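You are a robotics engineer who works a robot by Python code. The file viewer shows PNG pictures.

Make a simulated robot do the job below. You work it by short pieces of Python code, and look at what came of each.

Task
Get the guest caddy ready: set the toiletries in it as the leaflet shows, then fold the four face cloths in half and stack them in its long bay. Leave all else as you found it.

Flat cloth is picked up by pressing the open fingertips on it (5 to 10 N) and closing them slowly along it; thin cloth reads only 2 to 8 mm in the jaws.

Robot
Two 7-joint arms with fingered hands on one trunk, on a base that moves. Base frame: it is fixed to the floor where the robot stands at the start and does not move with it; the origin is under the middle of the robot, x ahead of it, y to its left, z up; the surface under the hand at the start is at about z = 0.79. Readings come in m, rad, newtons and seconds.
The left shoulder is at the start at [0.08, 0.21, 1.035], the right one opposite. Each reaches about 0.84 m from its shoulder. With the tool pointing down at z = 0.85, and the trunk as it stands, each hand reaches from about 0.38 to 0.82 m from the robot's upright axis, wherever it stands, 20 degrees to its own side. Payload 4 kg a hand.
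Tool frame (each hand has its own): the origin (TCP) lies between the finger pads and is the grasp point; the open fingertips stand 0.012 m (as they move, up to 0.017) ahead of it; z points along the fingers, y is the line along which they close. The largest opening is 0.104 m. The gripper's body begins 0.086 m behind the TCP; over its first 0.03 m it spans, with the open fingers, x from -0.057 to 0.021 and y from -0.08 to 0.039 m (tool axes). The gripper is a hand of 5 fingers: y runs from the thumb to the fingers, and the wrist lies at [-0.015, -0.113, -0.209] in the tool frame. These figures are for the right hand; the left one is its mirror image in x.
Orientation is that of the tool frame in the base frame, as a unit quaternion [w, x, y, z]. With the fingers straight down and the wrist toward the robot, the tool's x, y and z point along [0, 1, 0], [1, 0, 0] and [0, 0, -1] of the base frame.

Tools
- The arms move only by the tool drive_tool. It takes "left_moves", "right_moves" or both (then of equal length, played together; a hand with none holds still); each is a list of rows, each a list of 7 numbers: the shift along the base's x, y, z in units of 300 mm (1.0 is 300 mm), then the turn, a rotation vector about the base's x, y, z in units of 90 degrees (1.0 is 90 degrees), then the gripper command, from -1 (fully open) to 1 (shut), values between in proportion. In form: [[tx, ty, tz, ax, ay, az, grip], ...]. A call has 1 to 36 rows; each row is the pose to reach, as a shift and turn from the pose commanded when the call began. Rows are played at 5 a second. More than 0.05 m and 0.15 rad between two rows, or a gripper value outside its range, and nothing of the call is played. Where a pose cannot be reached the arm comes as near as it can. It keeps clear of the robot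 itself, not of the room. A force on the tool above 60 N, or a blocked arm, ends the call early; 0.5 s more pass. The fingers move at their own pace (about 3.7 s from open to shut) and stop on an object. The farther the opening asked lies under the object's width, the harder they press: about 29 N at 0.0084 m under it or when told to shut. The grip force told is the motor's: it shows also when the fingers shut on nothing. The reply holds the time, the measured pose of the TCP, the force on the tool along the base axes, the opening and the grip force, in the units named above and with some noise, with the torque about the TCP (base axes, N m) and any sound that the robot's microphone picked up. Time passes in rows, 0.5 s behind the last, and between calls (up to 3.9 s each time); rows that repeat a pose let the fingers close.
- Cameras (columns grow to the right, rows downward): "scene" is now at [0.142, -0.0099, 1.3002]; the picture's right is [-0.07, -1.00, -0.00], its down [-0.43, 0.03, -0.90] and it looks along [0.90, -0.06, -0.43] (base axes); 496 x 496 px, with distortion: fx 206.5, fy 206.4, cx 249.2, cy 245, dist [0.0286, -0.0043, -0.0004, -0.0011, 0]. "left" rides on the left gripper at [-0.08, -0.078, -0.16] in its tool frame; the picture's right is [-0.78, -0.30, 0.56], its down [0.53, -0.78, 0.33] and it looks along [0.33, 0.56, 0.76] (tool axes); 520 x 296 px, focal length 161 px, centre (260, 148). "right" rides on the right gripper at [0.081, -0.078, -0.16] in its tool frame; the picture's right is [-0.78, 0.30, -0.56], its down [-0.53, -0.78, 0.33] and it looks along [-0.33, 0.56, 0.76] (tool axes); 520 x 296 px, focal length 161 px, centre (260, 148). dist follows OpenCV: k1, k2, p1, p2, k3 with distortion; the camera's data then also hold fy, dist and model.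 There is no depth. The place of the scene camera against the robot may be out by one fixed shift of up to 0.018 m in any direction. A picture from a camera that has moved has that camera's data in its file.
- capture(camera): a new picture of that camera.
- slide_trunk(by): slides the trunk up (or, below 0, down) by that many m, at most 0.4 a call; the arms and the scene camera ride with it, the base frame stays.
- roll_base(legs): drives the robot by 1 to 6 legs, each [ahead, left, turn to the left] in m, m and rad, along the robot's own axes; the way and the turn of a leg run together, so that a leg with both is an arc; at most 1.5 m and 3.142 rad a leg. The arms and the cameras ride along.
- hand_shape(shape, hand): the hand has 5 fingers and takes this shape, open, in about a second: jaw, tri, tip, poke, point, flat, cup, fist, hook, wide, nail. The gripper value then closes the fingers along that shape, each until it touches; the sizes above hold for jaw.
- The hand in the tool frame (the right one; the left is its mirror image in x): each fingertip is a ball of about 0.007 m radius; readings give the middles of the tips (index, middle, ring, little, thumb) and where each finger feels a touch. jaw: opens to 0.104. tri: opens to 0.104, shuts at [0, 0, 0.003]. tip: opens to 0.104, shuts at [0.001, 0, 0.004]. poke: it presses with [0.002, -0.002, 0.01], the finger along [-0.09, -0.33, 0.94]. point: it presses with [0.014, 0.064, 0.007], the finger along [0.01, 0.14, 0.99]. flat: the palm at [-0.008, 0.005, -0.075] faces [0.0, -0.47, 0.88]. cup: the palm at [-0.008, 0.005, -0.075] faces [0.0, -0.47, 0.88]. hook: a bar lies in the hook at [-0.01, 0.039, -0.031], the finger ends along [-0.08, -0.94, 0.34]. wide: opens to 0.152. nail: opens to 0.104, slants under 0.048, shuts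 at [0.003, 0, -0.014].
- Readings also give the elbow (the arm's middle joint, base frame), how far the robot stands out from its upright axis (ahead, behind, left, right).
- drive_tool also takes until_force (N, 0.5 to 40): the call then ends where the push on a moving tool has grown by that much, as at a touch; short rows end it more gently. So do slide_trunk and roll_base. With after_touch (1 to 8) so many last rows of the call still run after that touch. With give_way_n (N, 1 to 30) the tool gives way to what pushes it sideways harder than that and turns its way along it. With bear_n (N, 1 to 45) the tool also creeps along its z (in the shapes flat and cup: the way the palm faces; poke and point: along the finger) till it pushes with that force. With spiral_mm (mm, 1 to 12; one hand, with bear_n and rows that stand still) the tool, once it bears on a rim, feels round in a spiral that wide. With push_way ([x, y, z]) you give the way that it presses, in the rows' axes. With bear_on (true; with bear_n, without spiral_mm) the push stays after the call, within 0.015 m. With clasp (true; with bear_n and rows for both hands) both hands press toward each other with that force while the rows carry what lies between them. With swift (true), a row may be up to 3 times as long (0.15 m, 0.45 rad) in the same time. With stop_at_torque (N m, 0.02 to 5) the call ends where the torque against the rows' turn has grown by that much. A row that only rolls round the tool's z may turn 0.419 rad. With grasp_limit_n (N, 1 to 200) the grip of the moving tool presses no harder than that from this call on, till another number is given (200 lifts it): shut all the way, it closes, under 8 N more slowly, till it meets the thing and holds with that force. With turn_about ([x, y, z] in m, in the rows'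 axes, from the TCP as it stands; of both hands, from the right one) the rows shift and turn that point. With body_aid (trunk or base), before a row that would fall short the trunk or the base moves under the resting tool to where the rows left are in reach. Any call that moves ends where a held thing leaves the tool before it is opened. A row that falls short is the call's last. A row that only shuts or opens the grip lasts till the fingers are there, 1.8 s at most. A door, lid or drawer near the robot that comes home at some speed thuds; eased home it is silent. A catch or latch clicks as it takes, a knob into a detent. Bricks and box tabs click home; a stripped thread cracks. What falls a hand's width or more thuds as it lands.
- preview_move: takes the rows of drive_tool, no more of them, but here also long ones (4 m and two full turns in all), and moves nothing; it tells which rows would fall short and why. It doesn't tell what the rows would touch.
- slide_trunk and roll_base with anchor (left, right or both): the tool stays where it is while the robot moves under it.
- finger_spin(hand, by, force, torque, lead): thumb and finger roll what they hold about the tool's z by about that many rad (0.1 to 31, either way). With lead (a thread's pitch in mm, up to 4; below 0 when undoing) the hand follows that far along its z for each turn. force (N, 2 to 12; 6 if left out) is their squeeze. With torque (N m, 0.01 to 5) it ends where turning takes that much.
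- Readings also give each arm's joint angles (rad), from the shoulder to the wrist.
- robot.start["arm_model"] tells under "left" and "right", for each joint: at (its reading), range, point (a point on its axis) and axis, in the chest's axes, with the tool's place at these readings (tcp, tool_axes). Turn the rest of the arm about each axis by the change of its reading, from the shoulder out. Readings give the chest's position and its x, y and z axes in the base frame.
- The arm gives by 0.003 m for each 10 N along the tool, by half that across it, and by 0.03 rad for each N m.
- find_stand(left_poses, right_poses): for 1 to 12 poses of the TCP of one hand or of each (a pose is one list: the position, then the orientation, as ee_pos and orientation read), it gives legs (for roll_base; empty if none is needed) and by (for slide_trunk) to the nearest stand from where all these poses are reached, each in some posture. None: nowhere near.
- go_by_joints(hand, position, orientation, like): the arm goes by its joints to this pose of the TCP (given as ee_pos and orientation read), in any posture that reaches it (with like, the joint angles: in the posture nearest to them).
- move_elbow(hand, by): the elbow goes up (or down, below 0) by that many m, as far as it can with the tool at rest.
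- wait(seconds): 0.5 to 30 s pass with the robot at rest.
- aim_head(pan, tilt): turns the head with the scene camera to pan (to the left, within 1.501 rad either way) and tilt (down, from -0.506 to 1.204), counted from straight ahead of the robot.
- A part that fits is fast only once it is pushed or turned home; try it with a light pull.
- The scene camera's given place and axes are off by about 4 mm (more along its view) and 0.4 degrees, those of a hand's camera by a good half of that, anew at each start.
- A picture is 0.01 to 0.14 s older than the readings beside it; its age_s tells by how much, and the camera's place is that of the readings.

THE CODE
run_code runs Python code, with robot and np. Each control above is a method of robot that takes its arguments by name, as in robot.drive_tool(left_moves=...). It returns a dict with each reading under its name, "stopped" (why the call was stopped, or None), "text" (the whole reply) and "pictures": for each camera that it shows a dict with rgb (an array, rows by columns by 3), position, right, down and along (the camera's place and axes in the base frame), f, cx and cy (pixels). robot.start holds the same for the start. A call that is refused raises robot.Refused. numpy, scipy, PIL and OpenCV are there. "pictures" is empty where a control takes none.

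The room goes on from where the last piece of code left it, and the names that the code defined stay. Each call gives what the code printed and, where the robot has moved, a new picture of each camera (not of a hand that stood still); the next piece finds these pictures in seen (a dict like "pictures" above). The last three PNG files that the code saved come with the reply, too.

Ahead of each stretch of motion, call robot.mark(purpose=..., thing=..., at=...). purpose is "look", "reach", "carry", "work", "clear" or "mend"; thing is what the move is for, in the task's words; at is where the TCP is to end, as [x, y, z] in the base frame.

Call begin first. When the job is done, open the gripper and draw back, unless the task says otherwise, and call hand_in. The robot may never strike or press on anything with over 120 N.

Request:
begin()

```text
The code runs in /workdir/runs/start0.
clock: 0.0
left_ee_pos: [0.4597, 0.0958, 1.0323]
left_orientation: [-0.001, 0.706, 0.708, 0.0]
left_contact_force: [0.0, 0.0, 0.0]
left_ft_torque: [0.0, 0.0, 0.0]
left_width: 0.1037
left_finger_force: 0.1
left_shape: jaw
left_fingertips: [[-0.0059, 0.0577, 0.0035], [0.0108, 0.0591, 0.0041], [0.0276, 0.0606, -0.0003], [0.0431, 0.0569, -0.0184], [0.0001, -0.0585, 0.0021]]
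left_joint angles: [-1.122, 1.667, 0.808, 1.77, -1.422, -1.778, -0.586]
left_elbow: [0.197, -0.066, 1.05]
right_ee_pos: [0.4788, -0.3483, 1.0034]
right_orientation: [-0.001, 0.707, 0.708, 0.0]
right_contact_force: [0.0, 0.0, 0.0]
right_ft_torque: [0.0, 0.0, 0.0]
right_width: 0.1037
right_finger_force: 0.1
right_shape: jaw
right_fingertips: [[0.0059, 0.0584, 0.0031], [-0.0111, 0.0595, 0.0038], [-0.028, 0.0593, 0.0003], [-0.0428, 0.0575, -0.0188], [-0.0003, -0.059, 0.0019]]
right_joint angles: [1.21, 1.58, -0.873, 1.693, 1.374, -1.679, 0.4]
right_elbow: [0.172, -0.496, 1.025]
trunk travel left (down, up): [-0.41, 0.43]
robot x, y, heading: [-0.0019, 0.0011, -0.003]
stands out: [0.56, 0.27, 0.29, 0.57]
chest position: [0.0023, -0.0017, 1.0351]
chest axes: [[1.0, 0.0, -0.0022], [0.0, 1.0, 0.0017], [0.0022, -0.0017, 1.0]]
head pan, tilt: [-0.072, 0.447]
at 0 s; pictures: scene, right, left
```

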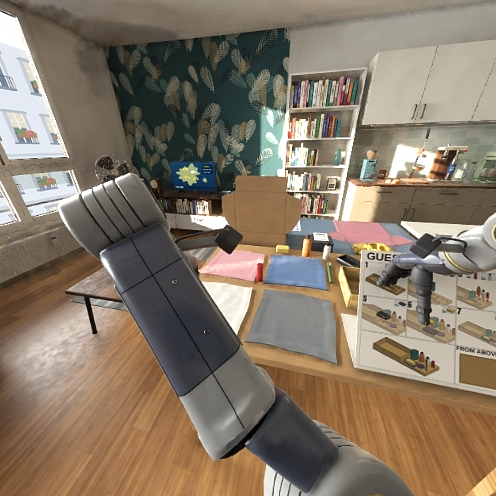

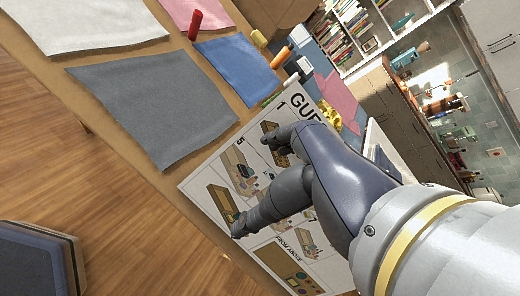

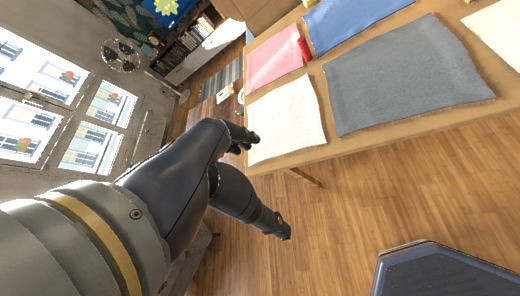

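```python
from PIL import Image
import cv2, json
print(robot.start.keys())
for k,v in robot.start['pictures'].items():
    print(k,{a:(b if a!='rgb' else b.shape) for a,b in v.items()})
def save(p,name,scale=2,crop=None):
    im=Image.fromarray(p['rgb'] if isinstance(p,dict) else p)
    if crop: im=im.crop(crop)
    im=im.resize((int(im.width*scale),int(im.height*scale)),Image.LANCZOS)
    im.save(name)
P=robot.start['pictures']
save(P['scene'],'a.png',4,(176,200,496,420))
save(P['right'],'b.png',3)
save(P['left'],'c.png',3)
print(robot.start['arm_model'])
```

```text
dict_keys(['stopped', 'text', 'clock', 'left_ee_pos', 'left_orientation', 'left_contact_force', 'left_ft_torque', 'left_width', 'left_finger_force', 'left_shape', 'left_fingertips', 'left_joint angles', 'left_elbow', 'right_ee_pos', 'right_orientation', 'right_contact_force', 'right_ft_torque', 'right_width', 'right_finger_force', 'right_shape', 'right_fingertips', 'right_joint angles', 'right_elbow', 'trunk travel left (down, up)', 'robot x, y, heading', 'stands out', 'chest position', 'chest axes', 'head pan, tilt', 'pictures', 'arm_model'])
scene {'position': array([ 0.142 , -0.0099,  1.3002]), 'right': array([-0.0708, -0.9975, -0.0015]), 'down': array([-0.4324,  0.032 , -0.9011]), 'along': array([ 0.8989, -0.0631, -0.4335]), 'f': 206.5, 'cx': 249.2, 'cy': 245.0, 'fy': 206.4, 'dist': array([ 0.0286, -0.0043, -0.0004, -0.0011,  0.    ]), 'model': 'radial', 'age_s': 0.039, 'rgb': (496, 496, 3)}
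right {'position': array([ 0.4015, -0.2684,  1.1634]), 'right': array([ 0.2985, -0.776 ,  0.5557]), 'down': array([-0.7765, -0.5359, -0.3313]), 'along': array([ 0.5549, -0.3326, -0.7625]), 'f': 161.2, 'cx': 260.0, 'cy': 148.0, 'age_s': 0.034, 'rgb': (296, 520, 3)}
left {'position': array([0.382 , 0.0148, 1.1918]), 'right': array([-0.2949, -0.7771, -0.556 ]), 'down': array([-0.779 ,  0.5325, -0.3311]), 'along': array([ 0.5534,  0.3355, -0.7624]), 'f': 161.2, 'cx': 260.0, 'cy': 148.0, 'age_s': 0.026, 'rgb': (296, 520, 3)}
{'left': {'at': [-1.12207, 1.66679, 0.80739, 1.76941, -1.42157, -1.77901, -0.58643], 'range': [[-1.8675, 1.8675], [-1.15192, 2.16421], [-2.56563, 2.56563], [0.03491, 2.56563], [-2.86234, 2.86234], [-2.00713, 2.00713], [-3.00197, 3.00197]], 'point': [[0.0775, 0.2118, 0.0699], [0.0777, 0.2117, -0.0001], [0.1165, 0.131, 0.0088], [0.1948, -0.0648, 0.0156], [0.2341, 0.0036, 0.074], [0.3408, 0.1145, 0.2078], [0.3832, 0.1145, 0.152]], 'axis': [[-0.0022, 0.0017, 1.0], [-0.901, -0.4339, -0.0013], [-0.4317, 0.8967, -0.0983], [-0.6546, -0.2364, 0.7181], [-0.5232, -0.5439, -0.656], [0.4423, -0.8313, 0.3365], [-0.6046, 0.0007, 0.7965]], 'slides': [False, False, False, False, False, False, False], 'tcp': [0.4551, 0.0993, -0.001], 'tool_axes': [[-0.0018, 1.0, -0.0023], [1.0, 0.0018, 0.0035], [0.0035, -0.0023, -1.0]]}, 'right': {'at': [1.20882, 1.57865, -0.87197, 1.69314, 1.37375, -1.67831, 0.40003], 'range': [[-1.8675, 1.8675], [-1.15192, 2.16421], [-2.56563, 2.56563], [0.03491, 2.56563], [-2.86234, 2.86234], [-2.00713, 2.00713], [-3.00197, 3.00197]], 'point': [[0.0775, -0.2081, 0.0706], [0.0777, -0.2083, 0.0006], [0.1096, -0.2924, 0.0015], [0.1697, -0.4944, -0.0092], [0.2247, -0.4391, 0.0503], [0.3602, -0.3598, 0.1806], [0.4025, -0.3598, 0.1248]], 'axis': [[0.0022, -0.0017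, -1.0], [-0.9352, -0.3541, -0.0015], [0.354, -0.9352, 0.0102], [-0.6055, -0.2209, 0.7645], [0.6642, 0.3889, 0.6384], [0.3112, -0.9204, 0.2368], [0.6044, -0.0006, -0.7967]], 'slides': [False, False, False, False, False, False, False], 'tcp': [0.4743, -0.345, -0.0283], 'tool_axes': [[-0.0011, 1.0, -0.0015], [1.0, 0.0011, 0.0033], [0.0033, -0.0015, -1.0]]}}
at 0 s; pictures: a.png, b.png, c.png
```

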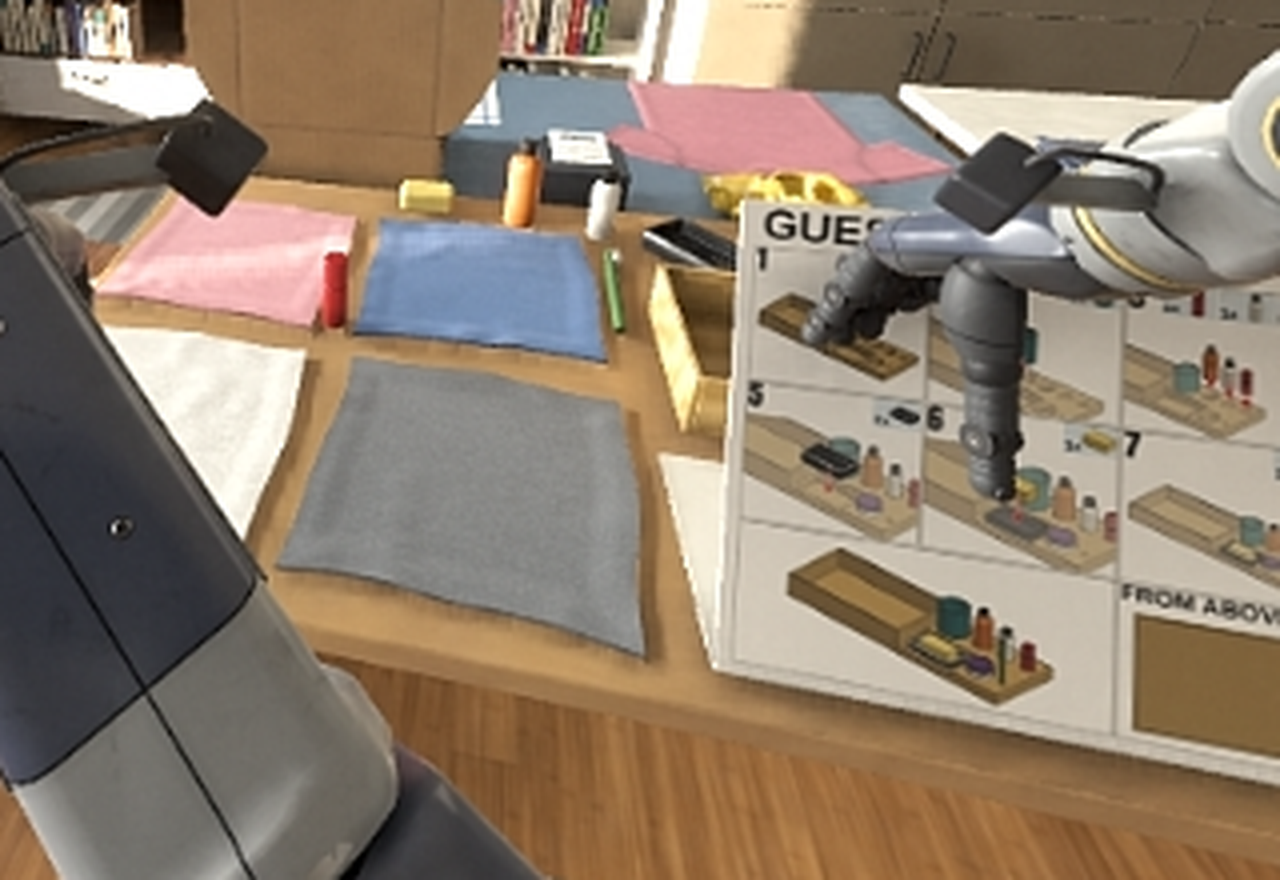

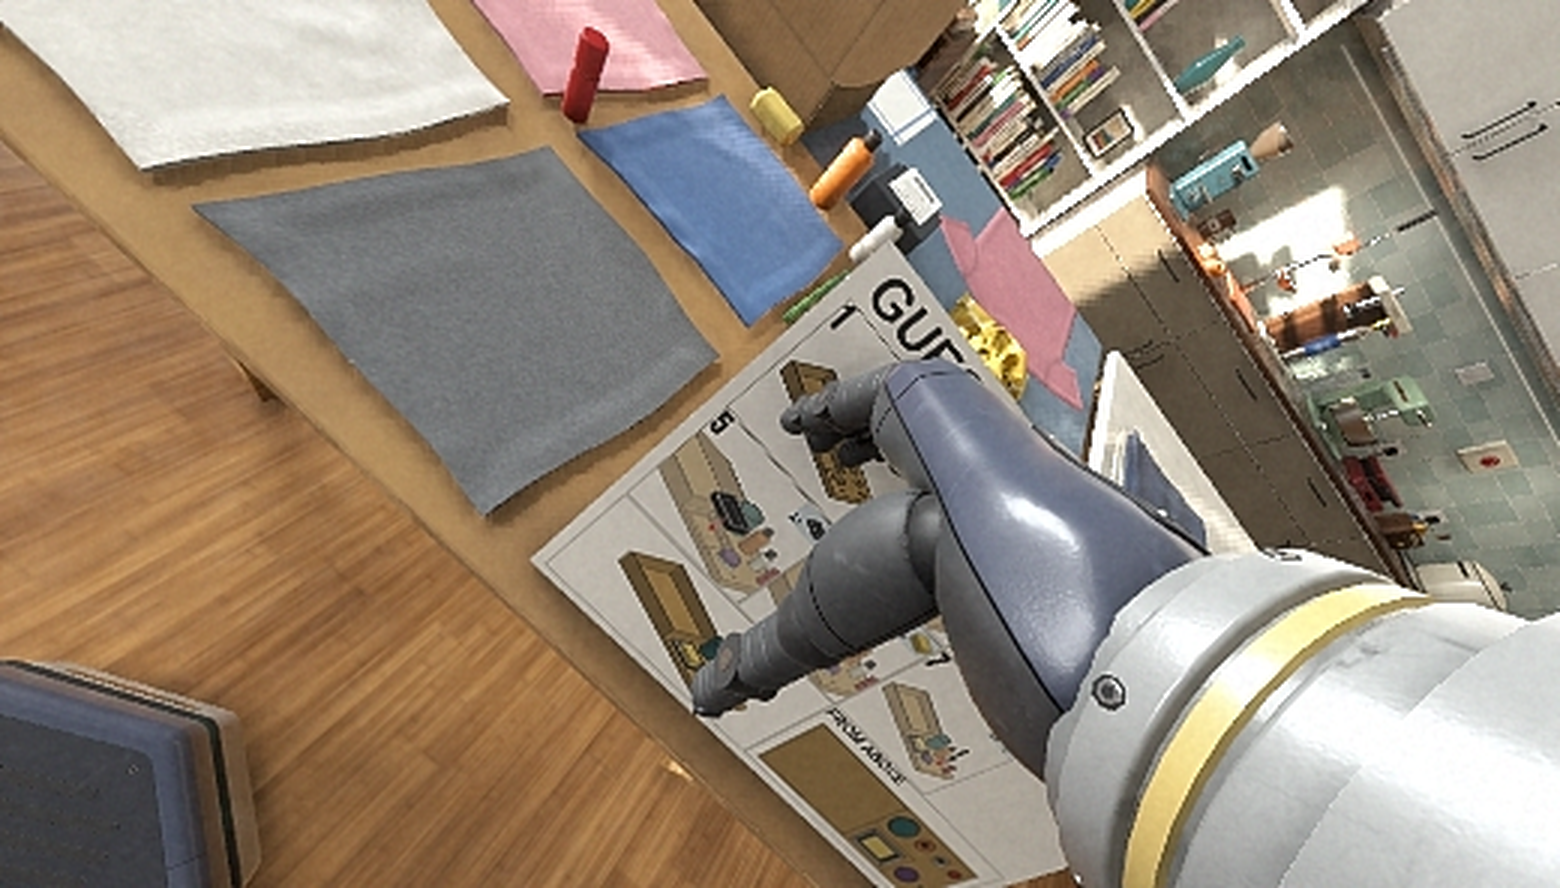

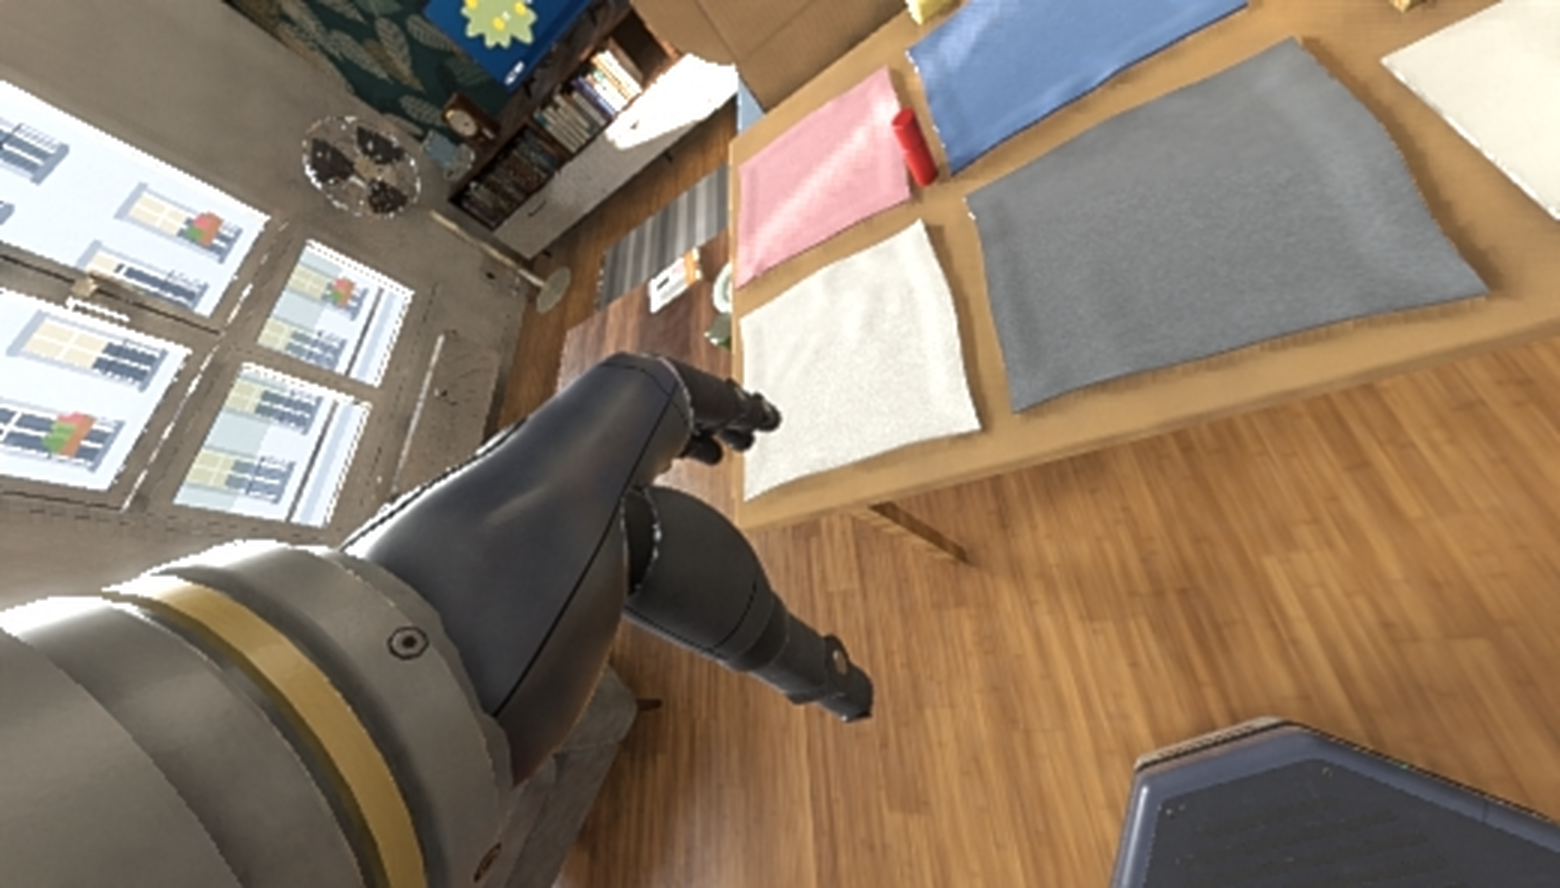

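```python
from scipy.spatial.transform import Rotation as Rot
from PIL import ImageDraw
def ray(p,u,v):
    fy=p.get('fy',p['f'])
    if 'dist' in p and p['dist'] is not None:
        K=np.array([[p['f'],0,p['cx']],[0,fy,p['cy']],[0,0,1.]])
        x,y=cv2.undistortPointsIter(np.array([[[u,v]]],float),K,np.array(p['dist'],float),None,None,(cv2.TERM_CRITERIA_COUNT|cv2.TERM_CRITERIA_EPS,50,1e-9))[0,0]
    else:
        x,y=(u-p['cx'])/p['f'],(v-p['cy'])/fy
    d=x*np.array(p['right'])+y*np.array(p['down'])+np.array(p['along'])
    return np.array(p['position'],float),d/np.linalg.norm(d)
def onz(p,u,v,z):
    o,d=ray(p,u,v); return o+d*(z-o[2])/d[2]
def proj(p,X):
    X=np.atleast_2d(np.array(X,float))-np.array(p['position'])
    z=X@p['along']; x=X@p['right']/z; y=X@p['down']/z
    if 'dist' in p and p['dist'] is not None:
        k1,k2,p1,p2,k3=p['dist']; r2=x*x+y*y; c=1+k1*r2+k2*r2**2+k3*r2**3
        x,y=x*c+2*p1*x*y+p2*(r2+2*x*x), y*c+p1*(r2+2*y*y)+2*p2*x*y
    return np.stack([p['f']*x+p['cx'],p.get('fy',p['f'])*y+p['cy']],-1)
def tri(obs):
    A=np.zeros((3,3));b=np.zeros(3);R=[]
    for p,u,v in obs:
        o,d=ray(p,u,v);M=np.eye(3)-np.outer(d,d);A+=M;b+=M@o;R.append((o,M))
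    X=np.linalg.solve(A,b)
    return X,[float(np.linalg.norm(M@(X-o))) for o,M in R]
np.set_printoptions(precision=4,suppress=True,linewidth=150)
S0,R0,L0=P['scene'],P['right'],P['left']
def s(u,v): return (S0,176+u/4-.5,200+v/4-.5)
def r(u,v): return (R0,u/3-.5,v/3-.5)
def l(u,v): return (L0,u/3-.5,v/3-.5)
for n,o in dict(gNL=[s(277,568),r(192,207),l(1015,412)],gNR=[s(646,660),r(485,516),l(1487,293)],gFL=[s(354,357),r(551,147),l(967,199)],gFR=[s(620,402),r(719,357),l(1297,38)],
   bNL=[s(354,332),r(579,132),l(950,174)],wFR=[s(306,350),r(509,102),l(921,220)],redtop=[s(335,254),r(592,36),l(903,115)],lf_bl=[s(716,668),r(532,561)],lf_tl=[s(742,202),r(893,244)]).items():
    print(n,tri(o),tri(o[1:]) if len(o)>2 else '')
```

```text
gNL (array([ 0.5632, -0.0195,  0.7951]), [0.008432681698103399, 0.0045261879933781, 0.004479159596600781]) (array([ 0.5661, -0.0154,  0.795 ]), [0.0009560204251783742, 0.0009560204251785254])
gNR (array([ 0.4814, -0.2523,  0.79  ]), [0.008968601586270606, 0.006261669218959778, 0.0029863051726176544]) (array([ 0.4834, -0.2475,  0.7931]), [0.001260544050242316, 0.001260544050242274])
gFL (array([ 0.7953, -0.1064,  0.795 ]), [0.007669907346979385, 0.004036406241234616, 0.005913696383456074]) (array([ 0.8022, -0.1023,  0.7904]), [0.00248941149973501, 0.0024894114997350237])
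gFR (array([ 0.7101, -0.3353,  0.7974]), [0.00795898825827159, 0.004259837903467729, 0.004189296297704763]) (array([ 0.7126, -0.332 ,  0.7962]), [0.0010688813357176486, 0.0010688813357177705])
bNL (array([ 0.8361, -0.1114,  0.7964]), [0.008596862710815887, 0.0032420539604286463, 0.006188333962982984]) (array([ 0.8442, -0.107 ,  0.792 ]), [0.000884556207345249, 0.0008845562073452509])
wFR (array([ 0.8048, -0.0605,  0.7995]), [0.007351250591981028, 0.002381825886192454, 0.0055847401225074]) (array([ 0.8119, -0.056 ,  0.7952]), [0.00047232161913091157, 0.0004723216191307742])
redtop (array([ 0.8528, -0.0944,  0.8761]), [0.005711743732881152, 0.0012130235190441986, 0.0049772099534572825]) (array([ 0.8595, -0.0908,  0.8719]), [0.0008278116321631481, 0.0008278116321631134])
lf_bl (array([ 0.4661, -0.2916,  0.8007]), [0.005970853276348803, 0.0059708532763485846]) 
lf_tl (array([ 0.5927, -0.3268,  1.0608]), [0.002101962860465502, 0.0021019628604656403])
at 0 s; pictures: none, as the robot has not moved
```

```python
robot.mark(purpose="look",thing="leaflet",at=list(robot.start['right_ee_pos']))
r1=robot.aim_head(pan=-0.85,tilt=0.55)
print(r1['text'])
S1=r1['pictures'].get('scene') or robot.capture(camera='scene')['pictures']['scene']
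save(S1,'a.png',3)
```

```text
clock: 1.5
left_ee_pos: [0.4594, 0.096, 1.0324]
left_orientation: [-0.001, 0.706, 0.708, 0.0]
left_contact_force: [-0.8, -1.0, -0.1]
left_ft_torque: [0.17, -0.09, 0.09]
left_width: 0.1037
left_finger_force: 0.0
left_shape: jaw
left_fingertips: [[-0.0059, 0.0577, 0.0035], [0.0108, 0.0591, 0.0041], [0.0276, 0.0606, -0.0003], [0.0431, 0.0569, -0.0184], [0.0001, -0.0585, 0.0021]]
left_joint angles: [-1.122, 1.667, 0.806, 1.77, -1.422, -1.78, -0.586]
left_elbow: [0.197, -0.066, 1.05]
right_ee_pos: [0.4789, -0.3483, 1.0035]
right_orientation: [-0.002, 0.707, 0.708, 0.001]
right_contact_force: [0.0, 0.0, 0.0]
right_ft_torque: [-0.01, 0.0, 0.0]
right_width: 0.1037
right_finger_force: 0.1
right_shape: jaw
right_fingertips: [[0.0059, 0.0584, 0.0031], [-0.0111, 0.0595, 0.0038], [-0.028, 0.0593, 0.0003], [-0.0428, 0.0575, -0.0188], [-0.0003, -0.059, 0.0019]]
right_joint angles: [1.208, 1.58, -0.873, 1.691, 1.374, -1.679, 0.4]
right_elbow: [0.172, -0.496, 1.025]
trunk travel left (down, up): [-0.41, 0.43]
robot x, y, heading: [-0.0019, 0.0011, -0.003]
stands out: [0.56, 0.27, 0.29, 0.57]
chest position: [0.0023, -0.0018, 1.0351]
chest axes: [[1.0, 0.0, -0.0022], [0.0, 1.0, 0.0017], [0.0022, -0.0017, 1.0]]
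head pan, tilt: [-0.85, 0.548]
at 2 s; pictures: scene, a.png
```

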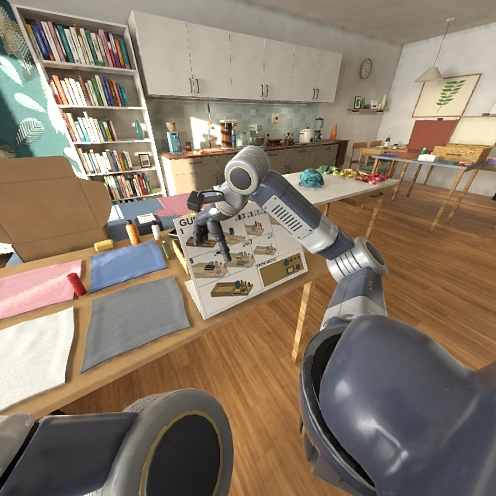

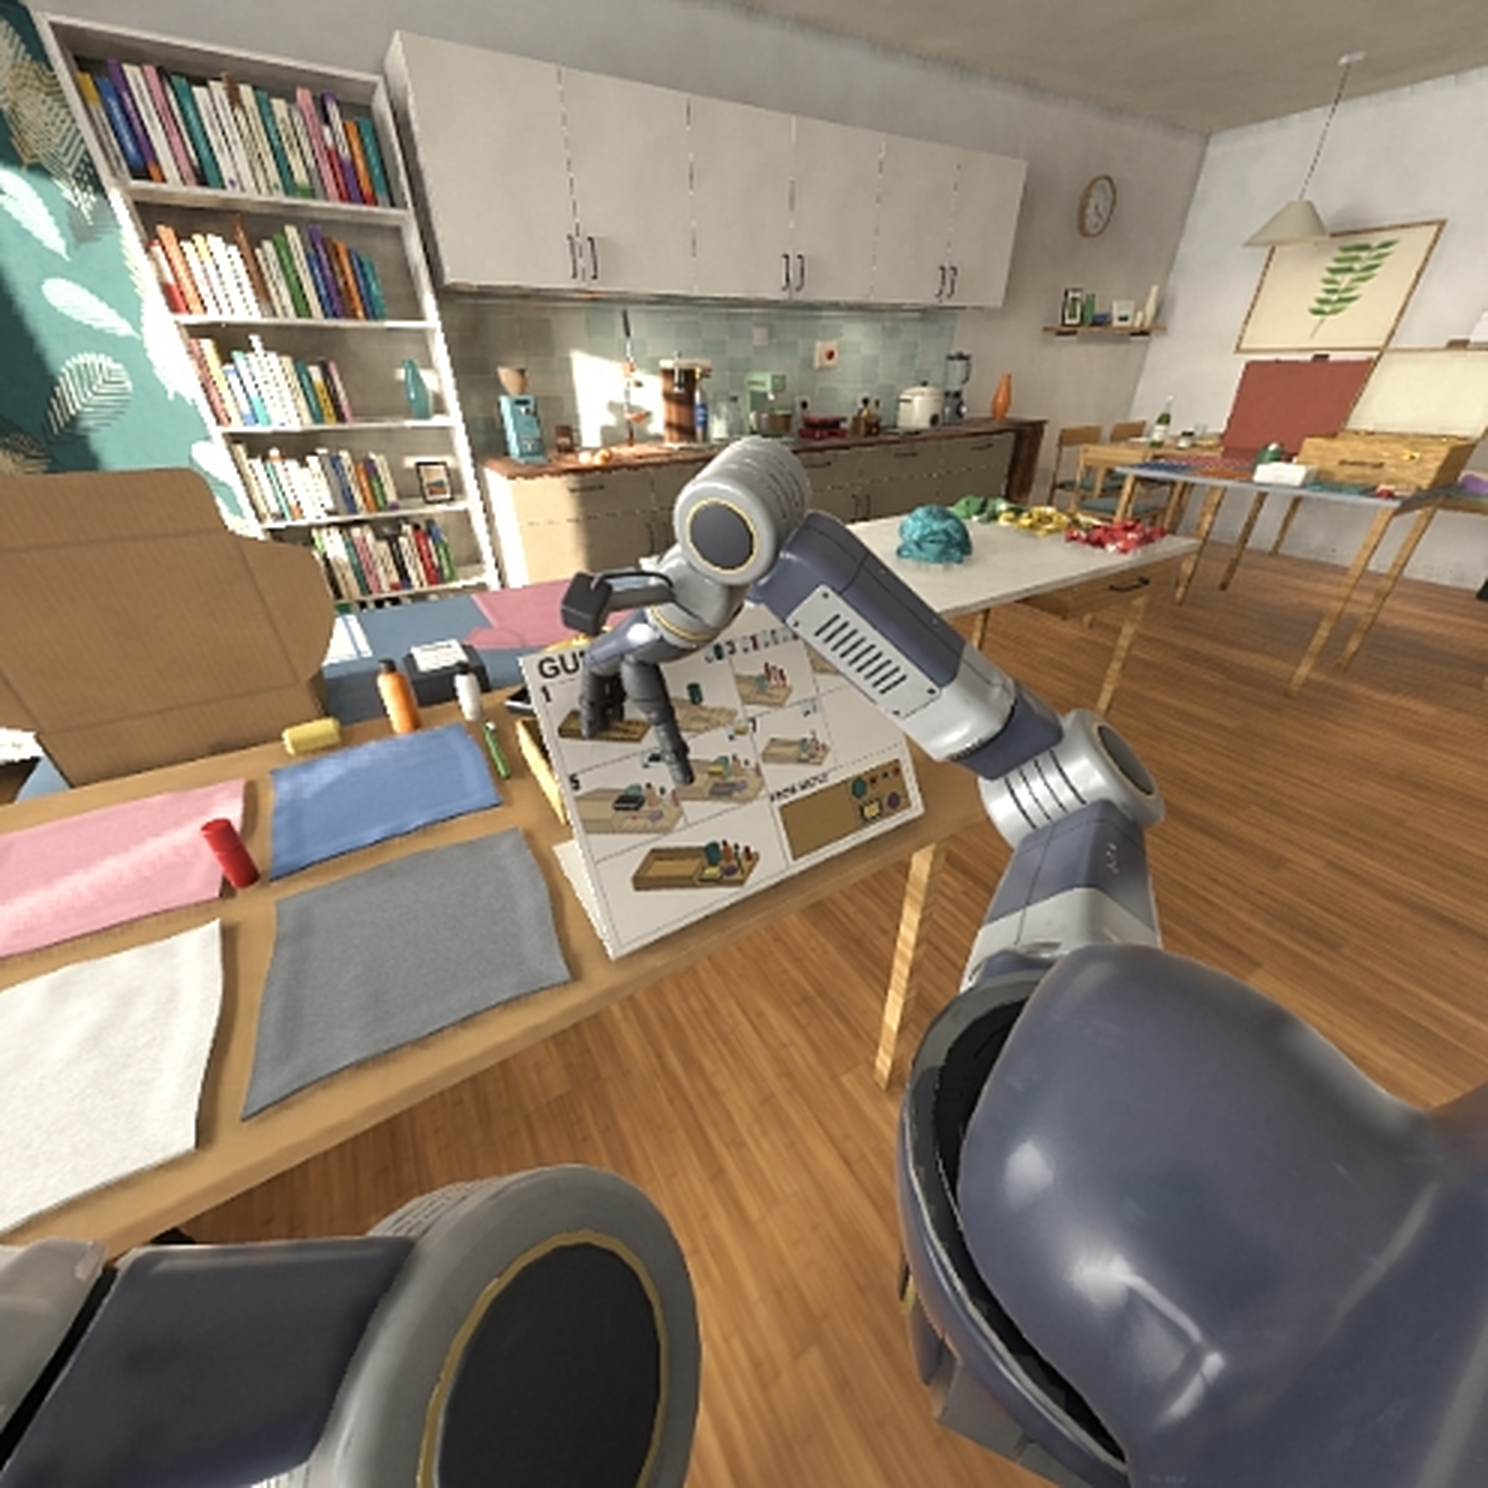

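```python
def s1(u,v): return (S1,u/3-.5,v/3-.5)
print('BL',tri([s1(612,958),r(532,561)]),onz(*s1(612,958),0.795),'BR',onz(*s1(926,816),0.795))
print('TL',tri([s1(519,657),r(893,244)]))
print('edge',onz(*s1(300,1158),0.79),onz(*s1(700,948),0.79),onz(*s1(975,800),0.79))
def rect(p,O,U,V,w,h,res=0.0005):
    a=np.arange(0,w,res); b=np.arange(0,h,res)
    A,B=np.meshgrid(a,b)
    X=np.array(O)+A[...,None]*np.array(U)+B[...,None]*np.array(V)
    X=X.reshape(-1,3)
    uv=proj(p,X); 
    uv[((X-p['position'])@p['along'])<0.02]=-100
    uv=uv.reshape(A.shape+(2,)).astype(np.float32)
    return cv2.remap(p['rgb'],uv[...,0],uv[...,1],cv2.INTER_CUBIC)
BL=onz(*s1(612,958),0.795);BR=onz(*s1(926,816),0.795);TL=tri([s1(519,657),r(893,244)])[0]
U=(BR-BL);W=np.linalg.norm(U);U/=W;V=BL-TL;V-=U*(V@U);H=np.linalg.norm(V);V/=H
print(W,H,U,V)
ims=[rect(p,BL-V*(H+.01)-U*.01,U,V,W+.02,H+.02,0.0005) for p in (S0,S1,R0)]
Image.fromarray(np.vstack(ims[:2])).save('a.png');Image.fromarray(ims[2]).save('b.png')
```

```text
BL (array([ 0.4699, -0.2921,  0.7907]), [0.004662895008144077, 0.00466289500814403]) [ 0.4639 -0.2939  0.795 ] BR [ 0.3401 -0.6893  0.795 ]
TL (array([ 0.5878, -0.3259,  1.0635]), [0.0020515537124399545, 0.0020515537124397797])
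edge [ 0.4979 -0.0417  0.79  ] [ 0.4118 -0.3605  0.79  ] [ 0.3103 -0.7683  0.79  ]
0.41427994258171175 0.29736836046556236 [-0.2988 -0.9543  0.    ] [-0.4101  0.1284 -0.9029]
at 2 s; pictures: a.png, b.png
```

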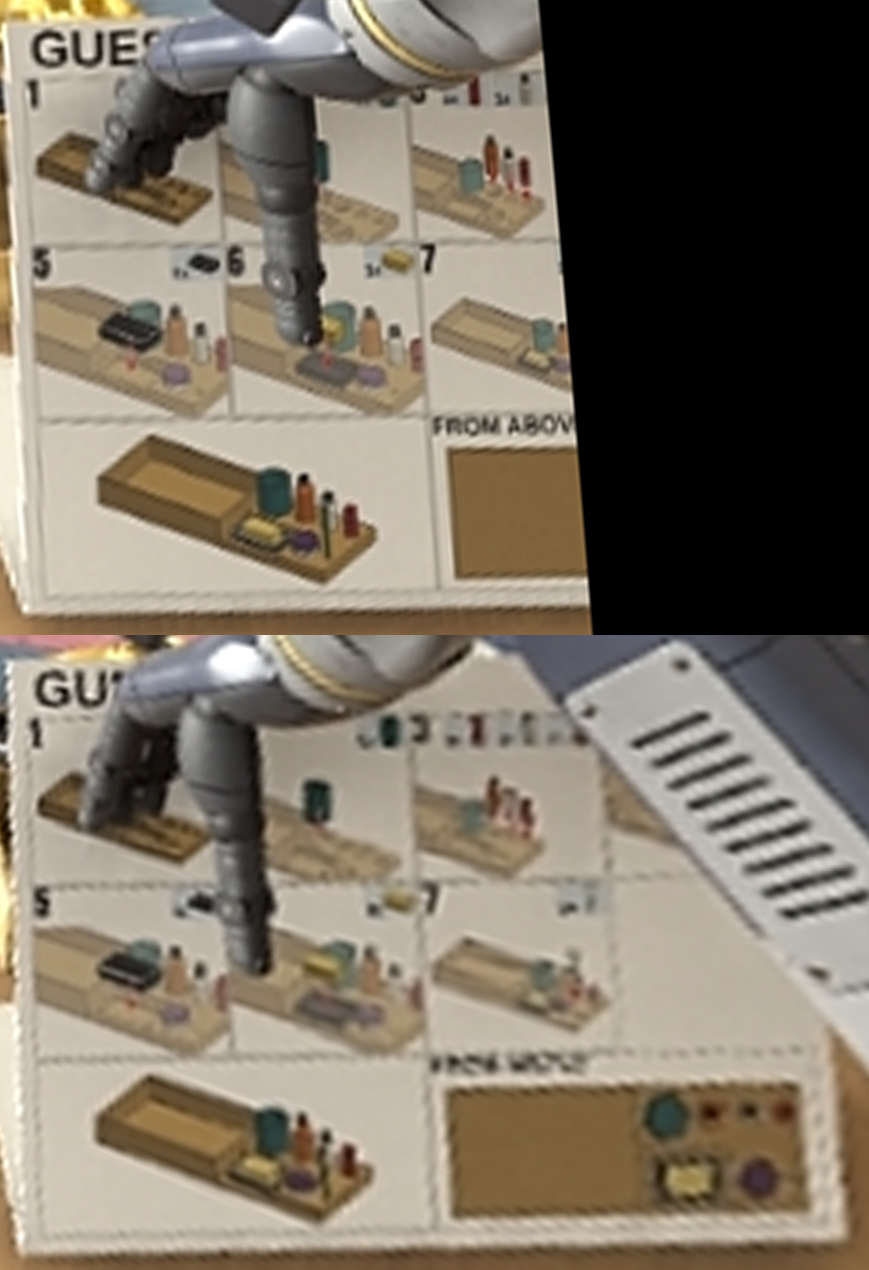

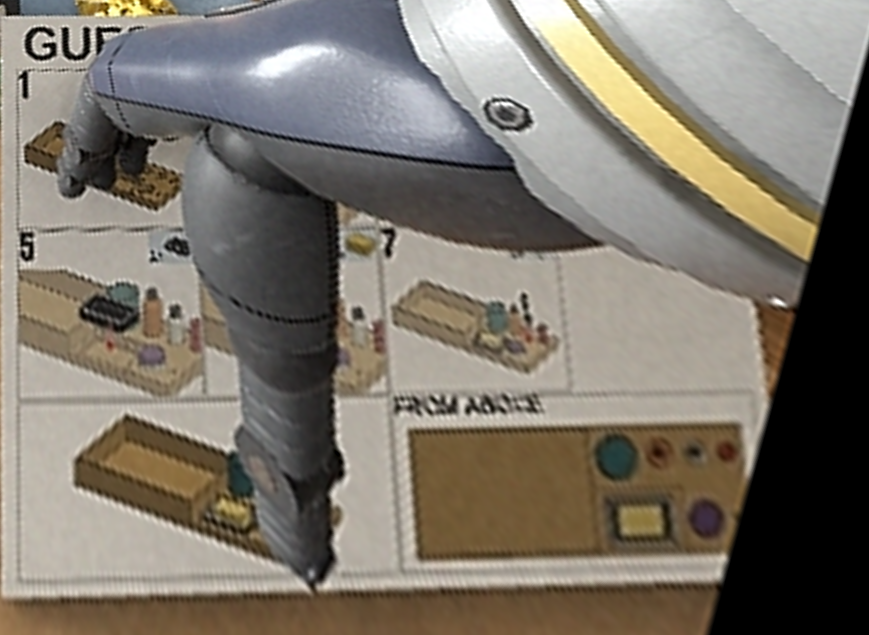

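```python
robot.mark(purpose="look",thing="guest caddy",at=[0.479,-0.348,1.35])
r2=robot.slide_trunk(by=0.35)
print(r2['text'])
def cap(c): return robot.capture(camera=c)['pictures'][c]
S2,R2,L2=cap('scene'),cap('right'),cap('left')
save(S2,'a.png',3);save(R2,'b.png',3);save(L2,'c.png',3)
```

```text
clock: 6.5
left_ee_pos: [0.4606, 0.0956, 1.3818]
left_orientation: [-0.001, 0.706, 0.708, 0.0]
left_contact_force: [-1.0, -1.4, -1.0]
left_ft_torque: [0.1, -0.27, 0.27]
left_width: 0.1037
left_finger_force: 0.1
left_shape: jaw
left_fingertips: [[-0.0059, 0.0577, 0.0035], [0.0108, 0.0591, 0.0041], [0.0276, 0.0606, -0.0003], [0.0431, 0.0569, -0.0184], [0.0001, -0.0585, 0.0021]]
left_joint angles: [-1.122, 1.67, 0.808, 1.768, -1.424, -1.778, -0.588]
left_elbow: [0.197, -0.066, 1.4]
right_ee_pos: [0.4789, -0.3487, 1.3524]
right_orientation: [-0.002, 0.707, 0.708, 0.001]
right_contact_force: [-0.3, -0.7, -2.5]
right_ft_torque: [0.12, -0.18, -0.04]
right_width: 0.1037
right_finger_force: 0.0
right_shape: jaw
right_fingertips: [[0.0059, 0.0584, 0.0031], [-0.0111, 0.0595, 0.0038], [-0.028, 0.0593, 0.0003], [-0.0428, 0.0575, -0.0188], [-0.0003, -0.059, 0.0019]]
right_joint angles: [1.21, 1.578, -0.869, 1.695, 1.374, -1.682, 0.401]
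right_elbow: [0.172, -0.496, 1.373]
trunk travel left (down, up): [-0.76, 0.08]
robot x, y, heading: [-0.0019, 0.0011, -0.003]
stands out: [0.56, 0.27, 0.29, 0.57]
chest position: [0.0033, -0.0025, 1.3841]
chest axes: [[1.0, 0.0, -0.0024], [0.0, 1.0, 0.0018], [0.0024, -0.0018, 1.0]]
head pan, tilt: [-0.85, 0.548]
at 6 s; pictures: scene, right, left, a.png, b.png, c.png
```

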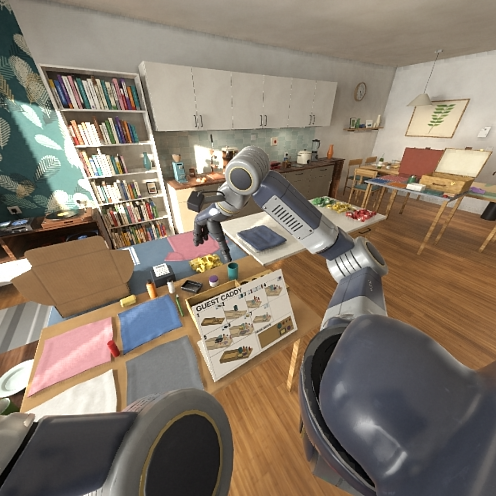

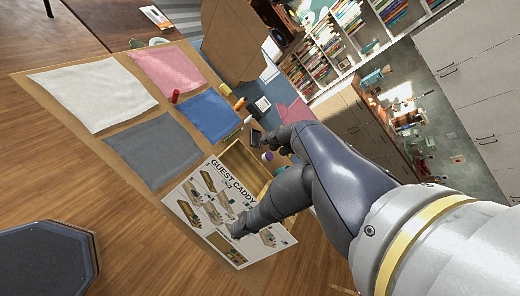

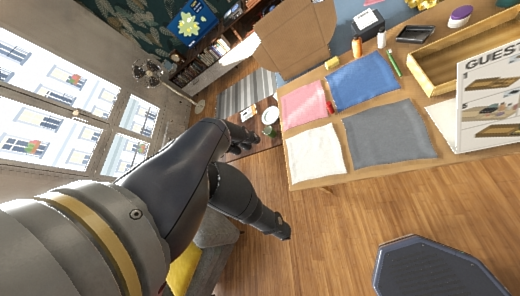

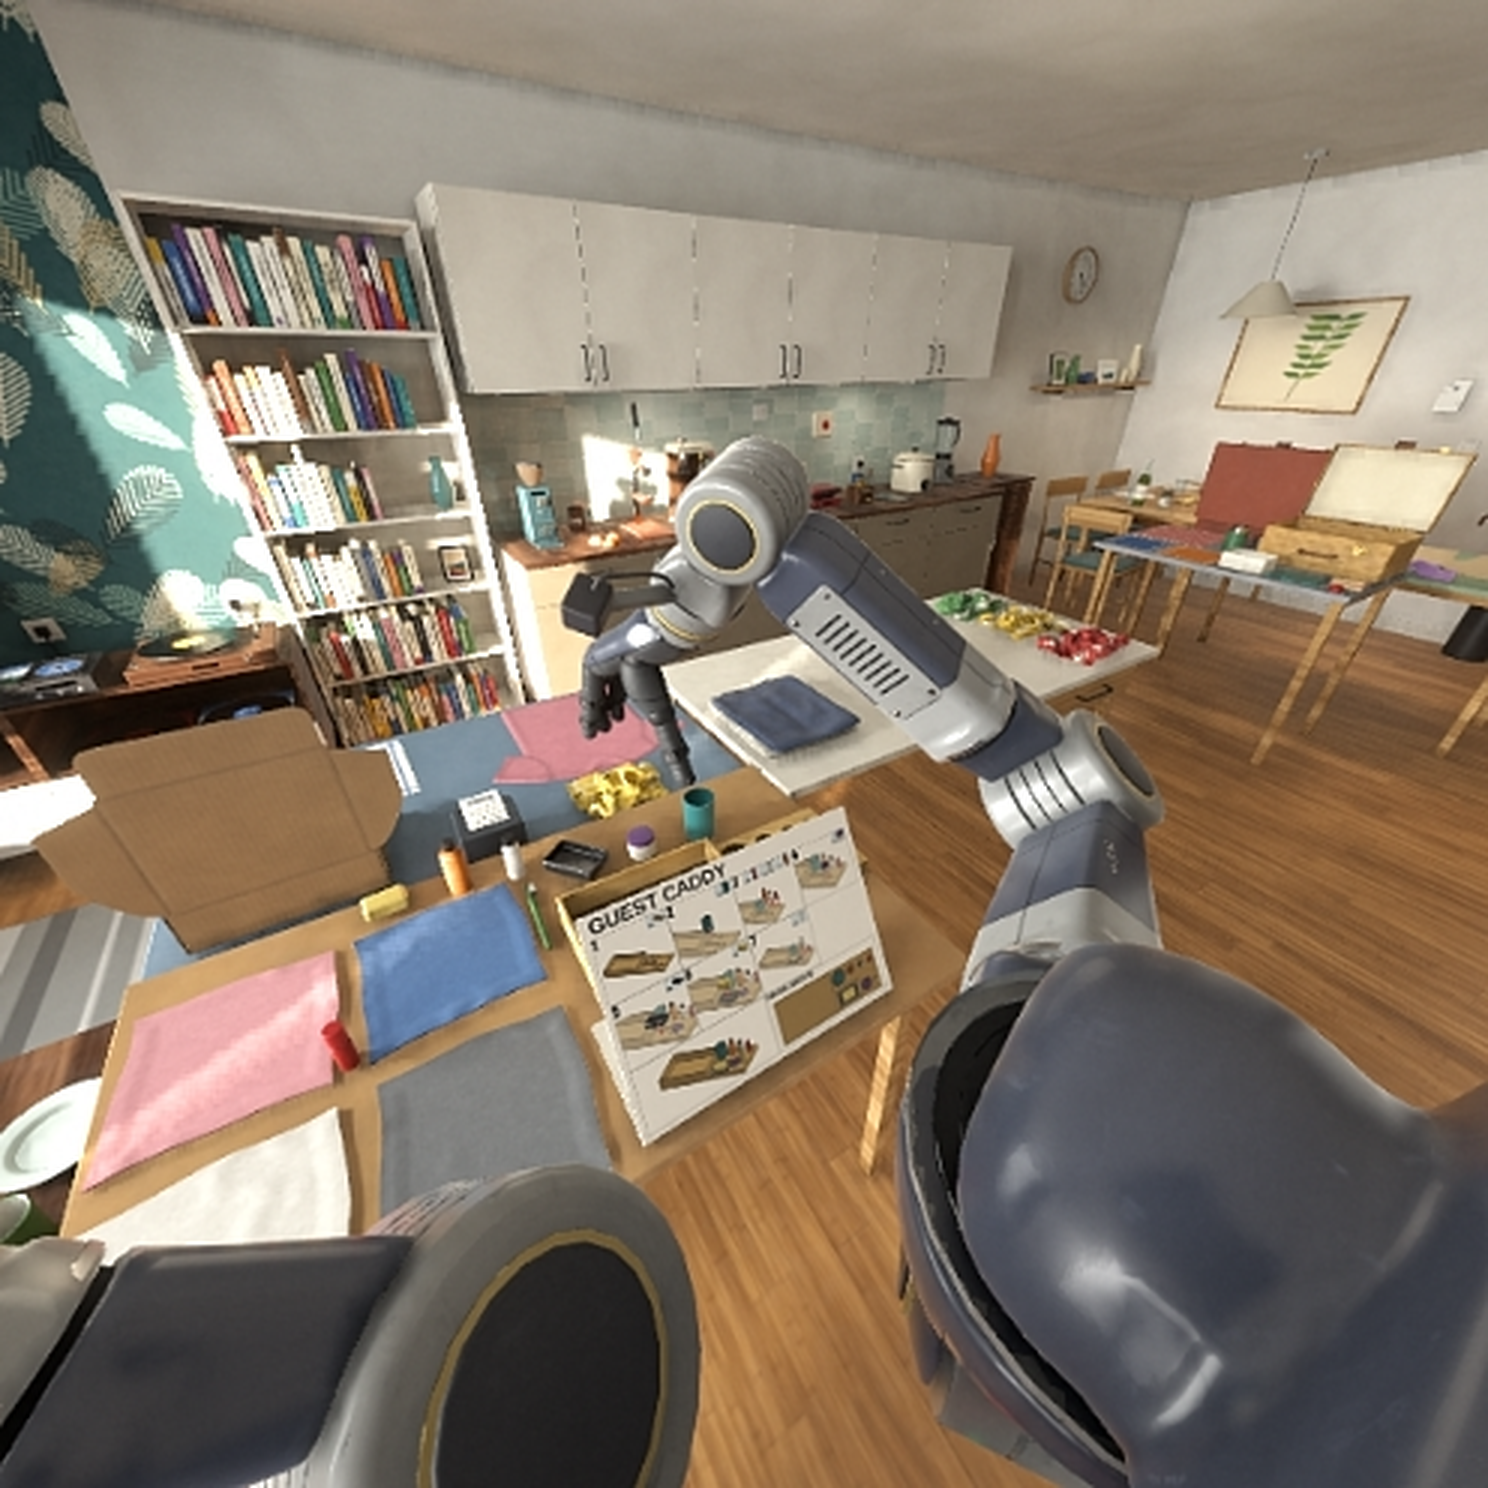

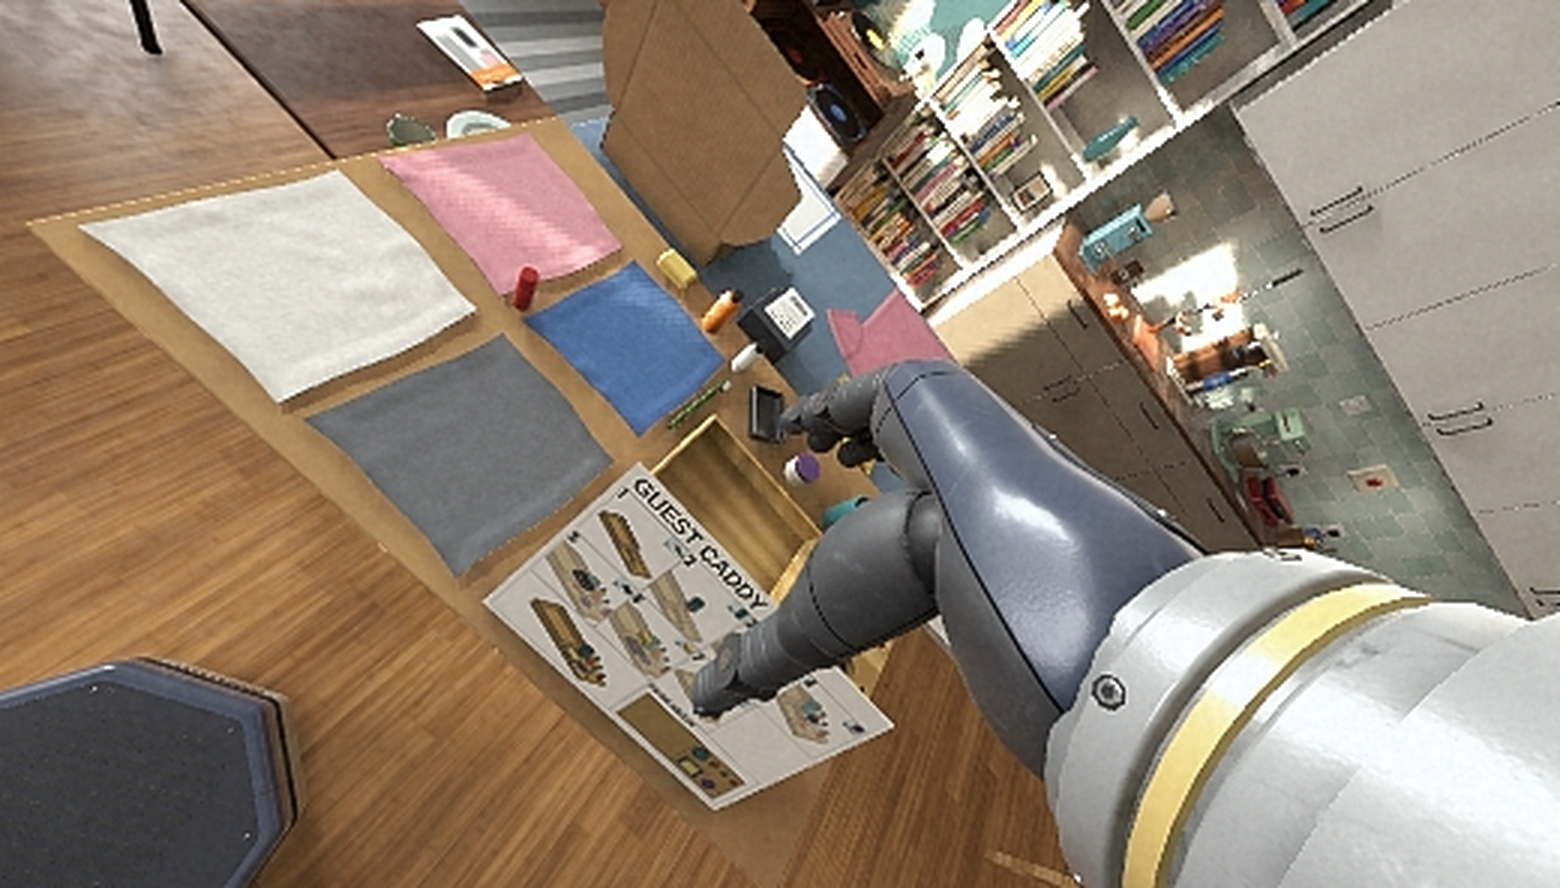

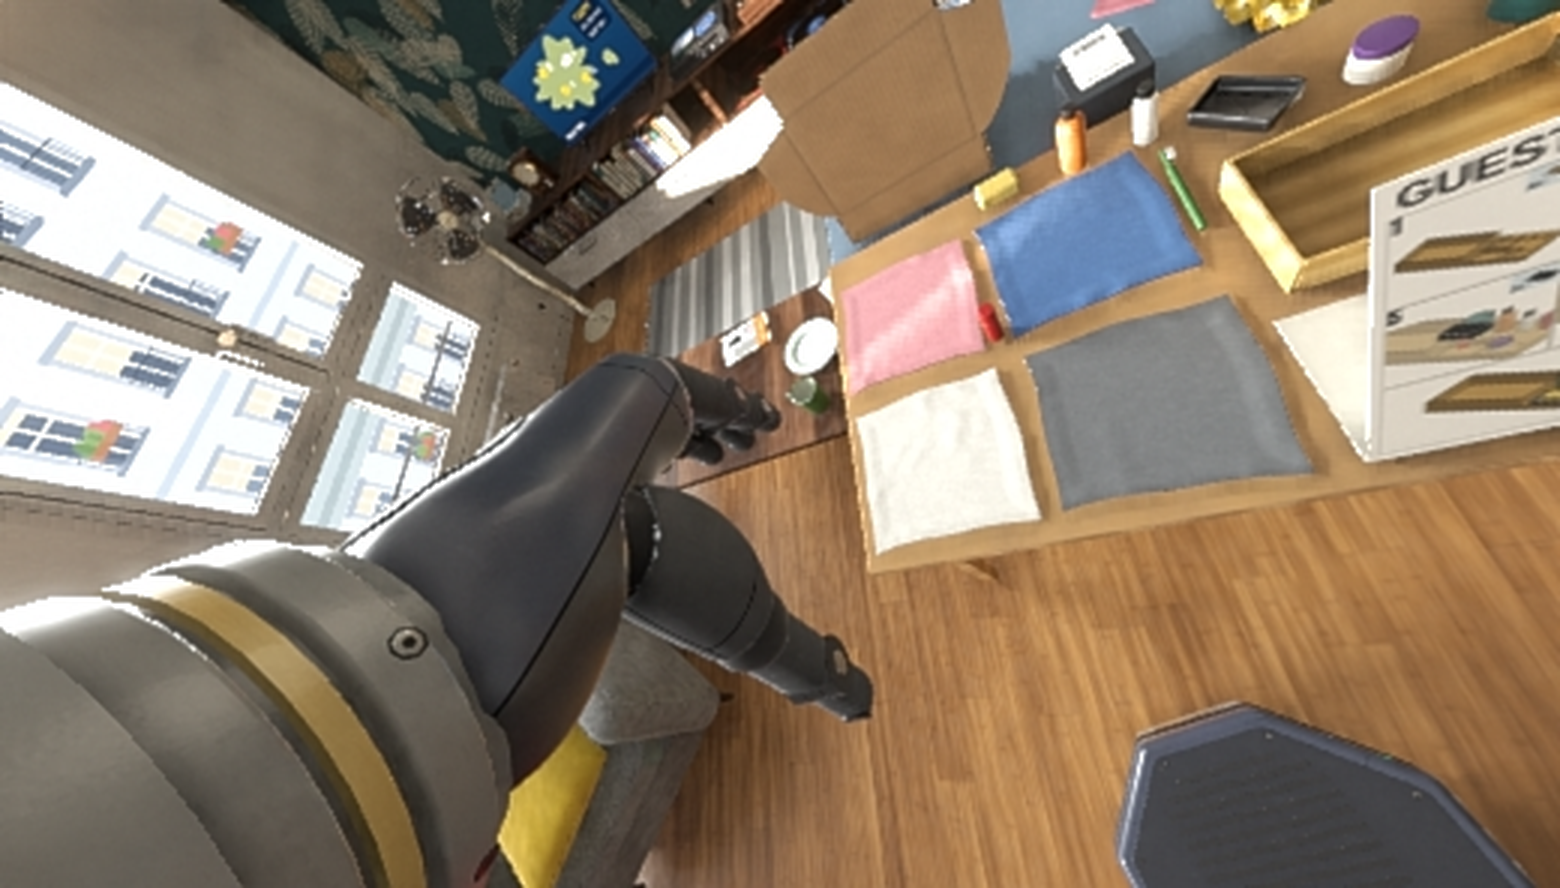

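```python
def s2(u,v): return (S2,u/3-.5,v/3-.5)
def r2_(u,v): return (R2,u/3-.5,v/3-.5)
def l2(u,v): return (L2,u/3-.5,v/3-.5)
for n,o in dict(tNL=[r2_(27,223),l2(869,572),l(742,530)],tFL=[r2_(567,118),l2(832,266),l(731,140)],lfBL=[r2_(483,602),l2(1366,461),r(532,561)],lfTL=[r2_(639,463),l2(1372,189),r(893,244)],
   lfTR=[r2_(893,727),s2(842,807)],lfBR=[r2_(716,809),s2(892,991),s1(926,816)],cadFL=[r2_(716,415),l2(1223,162),s2(556,897)],gNL=[r2_(305,419),l2(1063,509),r(192,207),l(1015,412)],gNR=[r2_(457,577),l2(1312,472),r(485,516),l(1487,293)]).items():
    print(n,tri(o))
print('tNR',onz(*r2_(776,882),0.79),'tFR',onz(*s2(752,767),0.79))
```

```text
tNL (array([0.6194, 0.2824, 0.7812]), [0.0054531252623961565, 0.0005481442850681472, 0.005982478250716911])
tFL (array([1.2745, 0.0791, 0.7813]), [0.005663016431793859, 0.005798609940379257, 0.002223357172451073])
lfBL (array([ 0.4708, -0.2858,  0.7995]), [0.0017914234454631487, 0.00030023517609261525, 0.0019889468776433617])
lfTL (array([ 0.6166, -0.3313,  1.0511]), [0.0023217457709018546, 0.0005195771179662803, 0.002420009973647671])
lfTR (array([ 0.4993, -0.747 ,  1.0378]), [0.004883870183571543, 0.004883870183571212])
lfBR (array([ 0.3488, -0.6994,  0.7816]), [0.008363093762428211, 0.0029743095401753663, 0.005411954628964258])
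cadFL (array([ 0.8619, -0.4325,  0.8417]), [0.005671308437615787, 0.00269345548212142, 0.008190459630751845])
gNL (array([ 0.5669, -0.0147,  0.7958]), [0.0030559463647072374, 0.0008761634603590524, 0.0007926407525902731, 0.0020921687278941735])
gNR (array([ 0.4832, -0.2457,  0.7958]), [0.0027120846134487133, 0.0005966084148040719, 0.0021222286347557643, 0.0017366378551577797])
tNR [ 0.2998 -0.8142  0.79  ] tFR [ 0.9155 -1.0176  0.79  ]
at 6 s; pictures: none, as the robot has not moved
```

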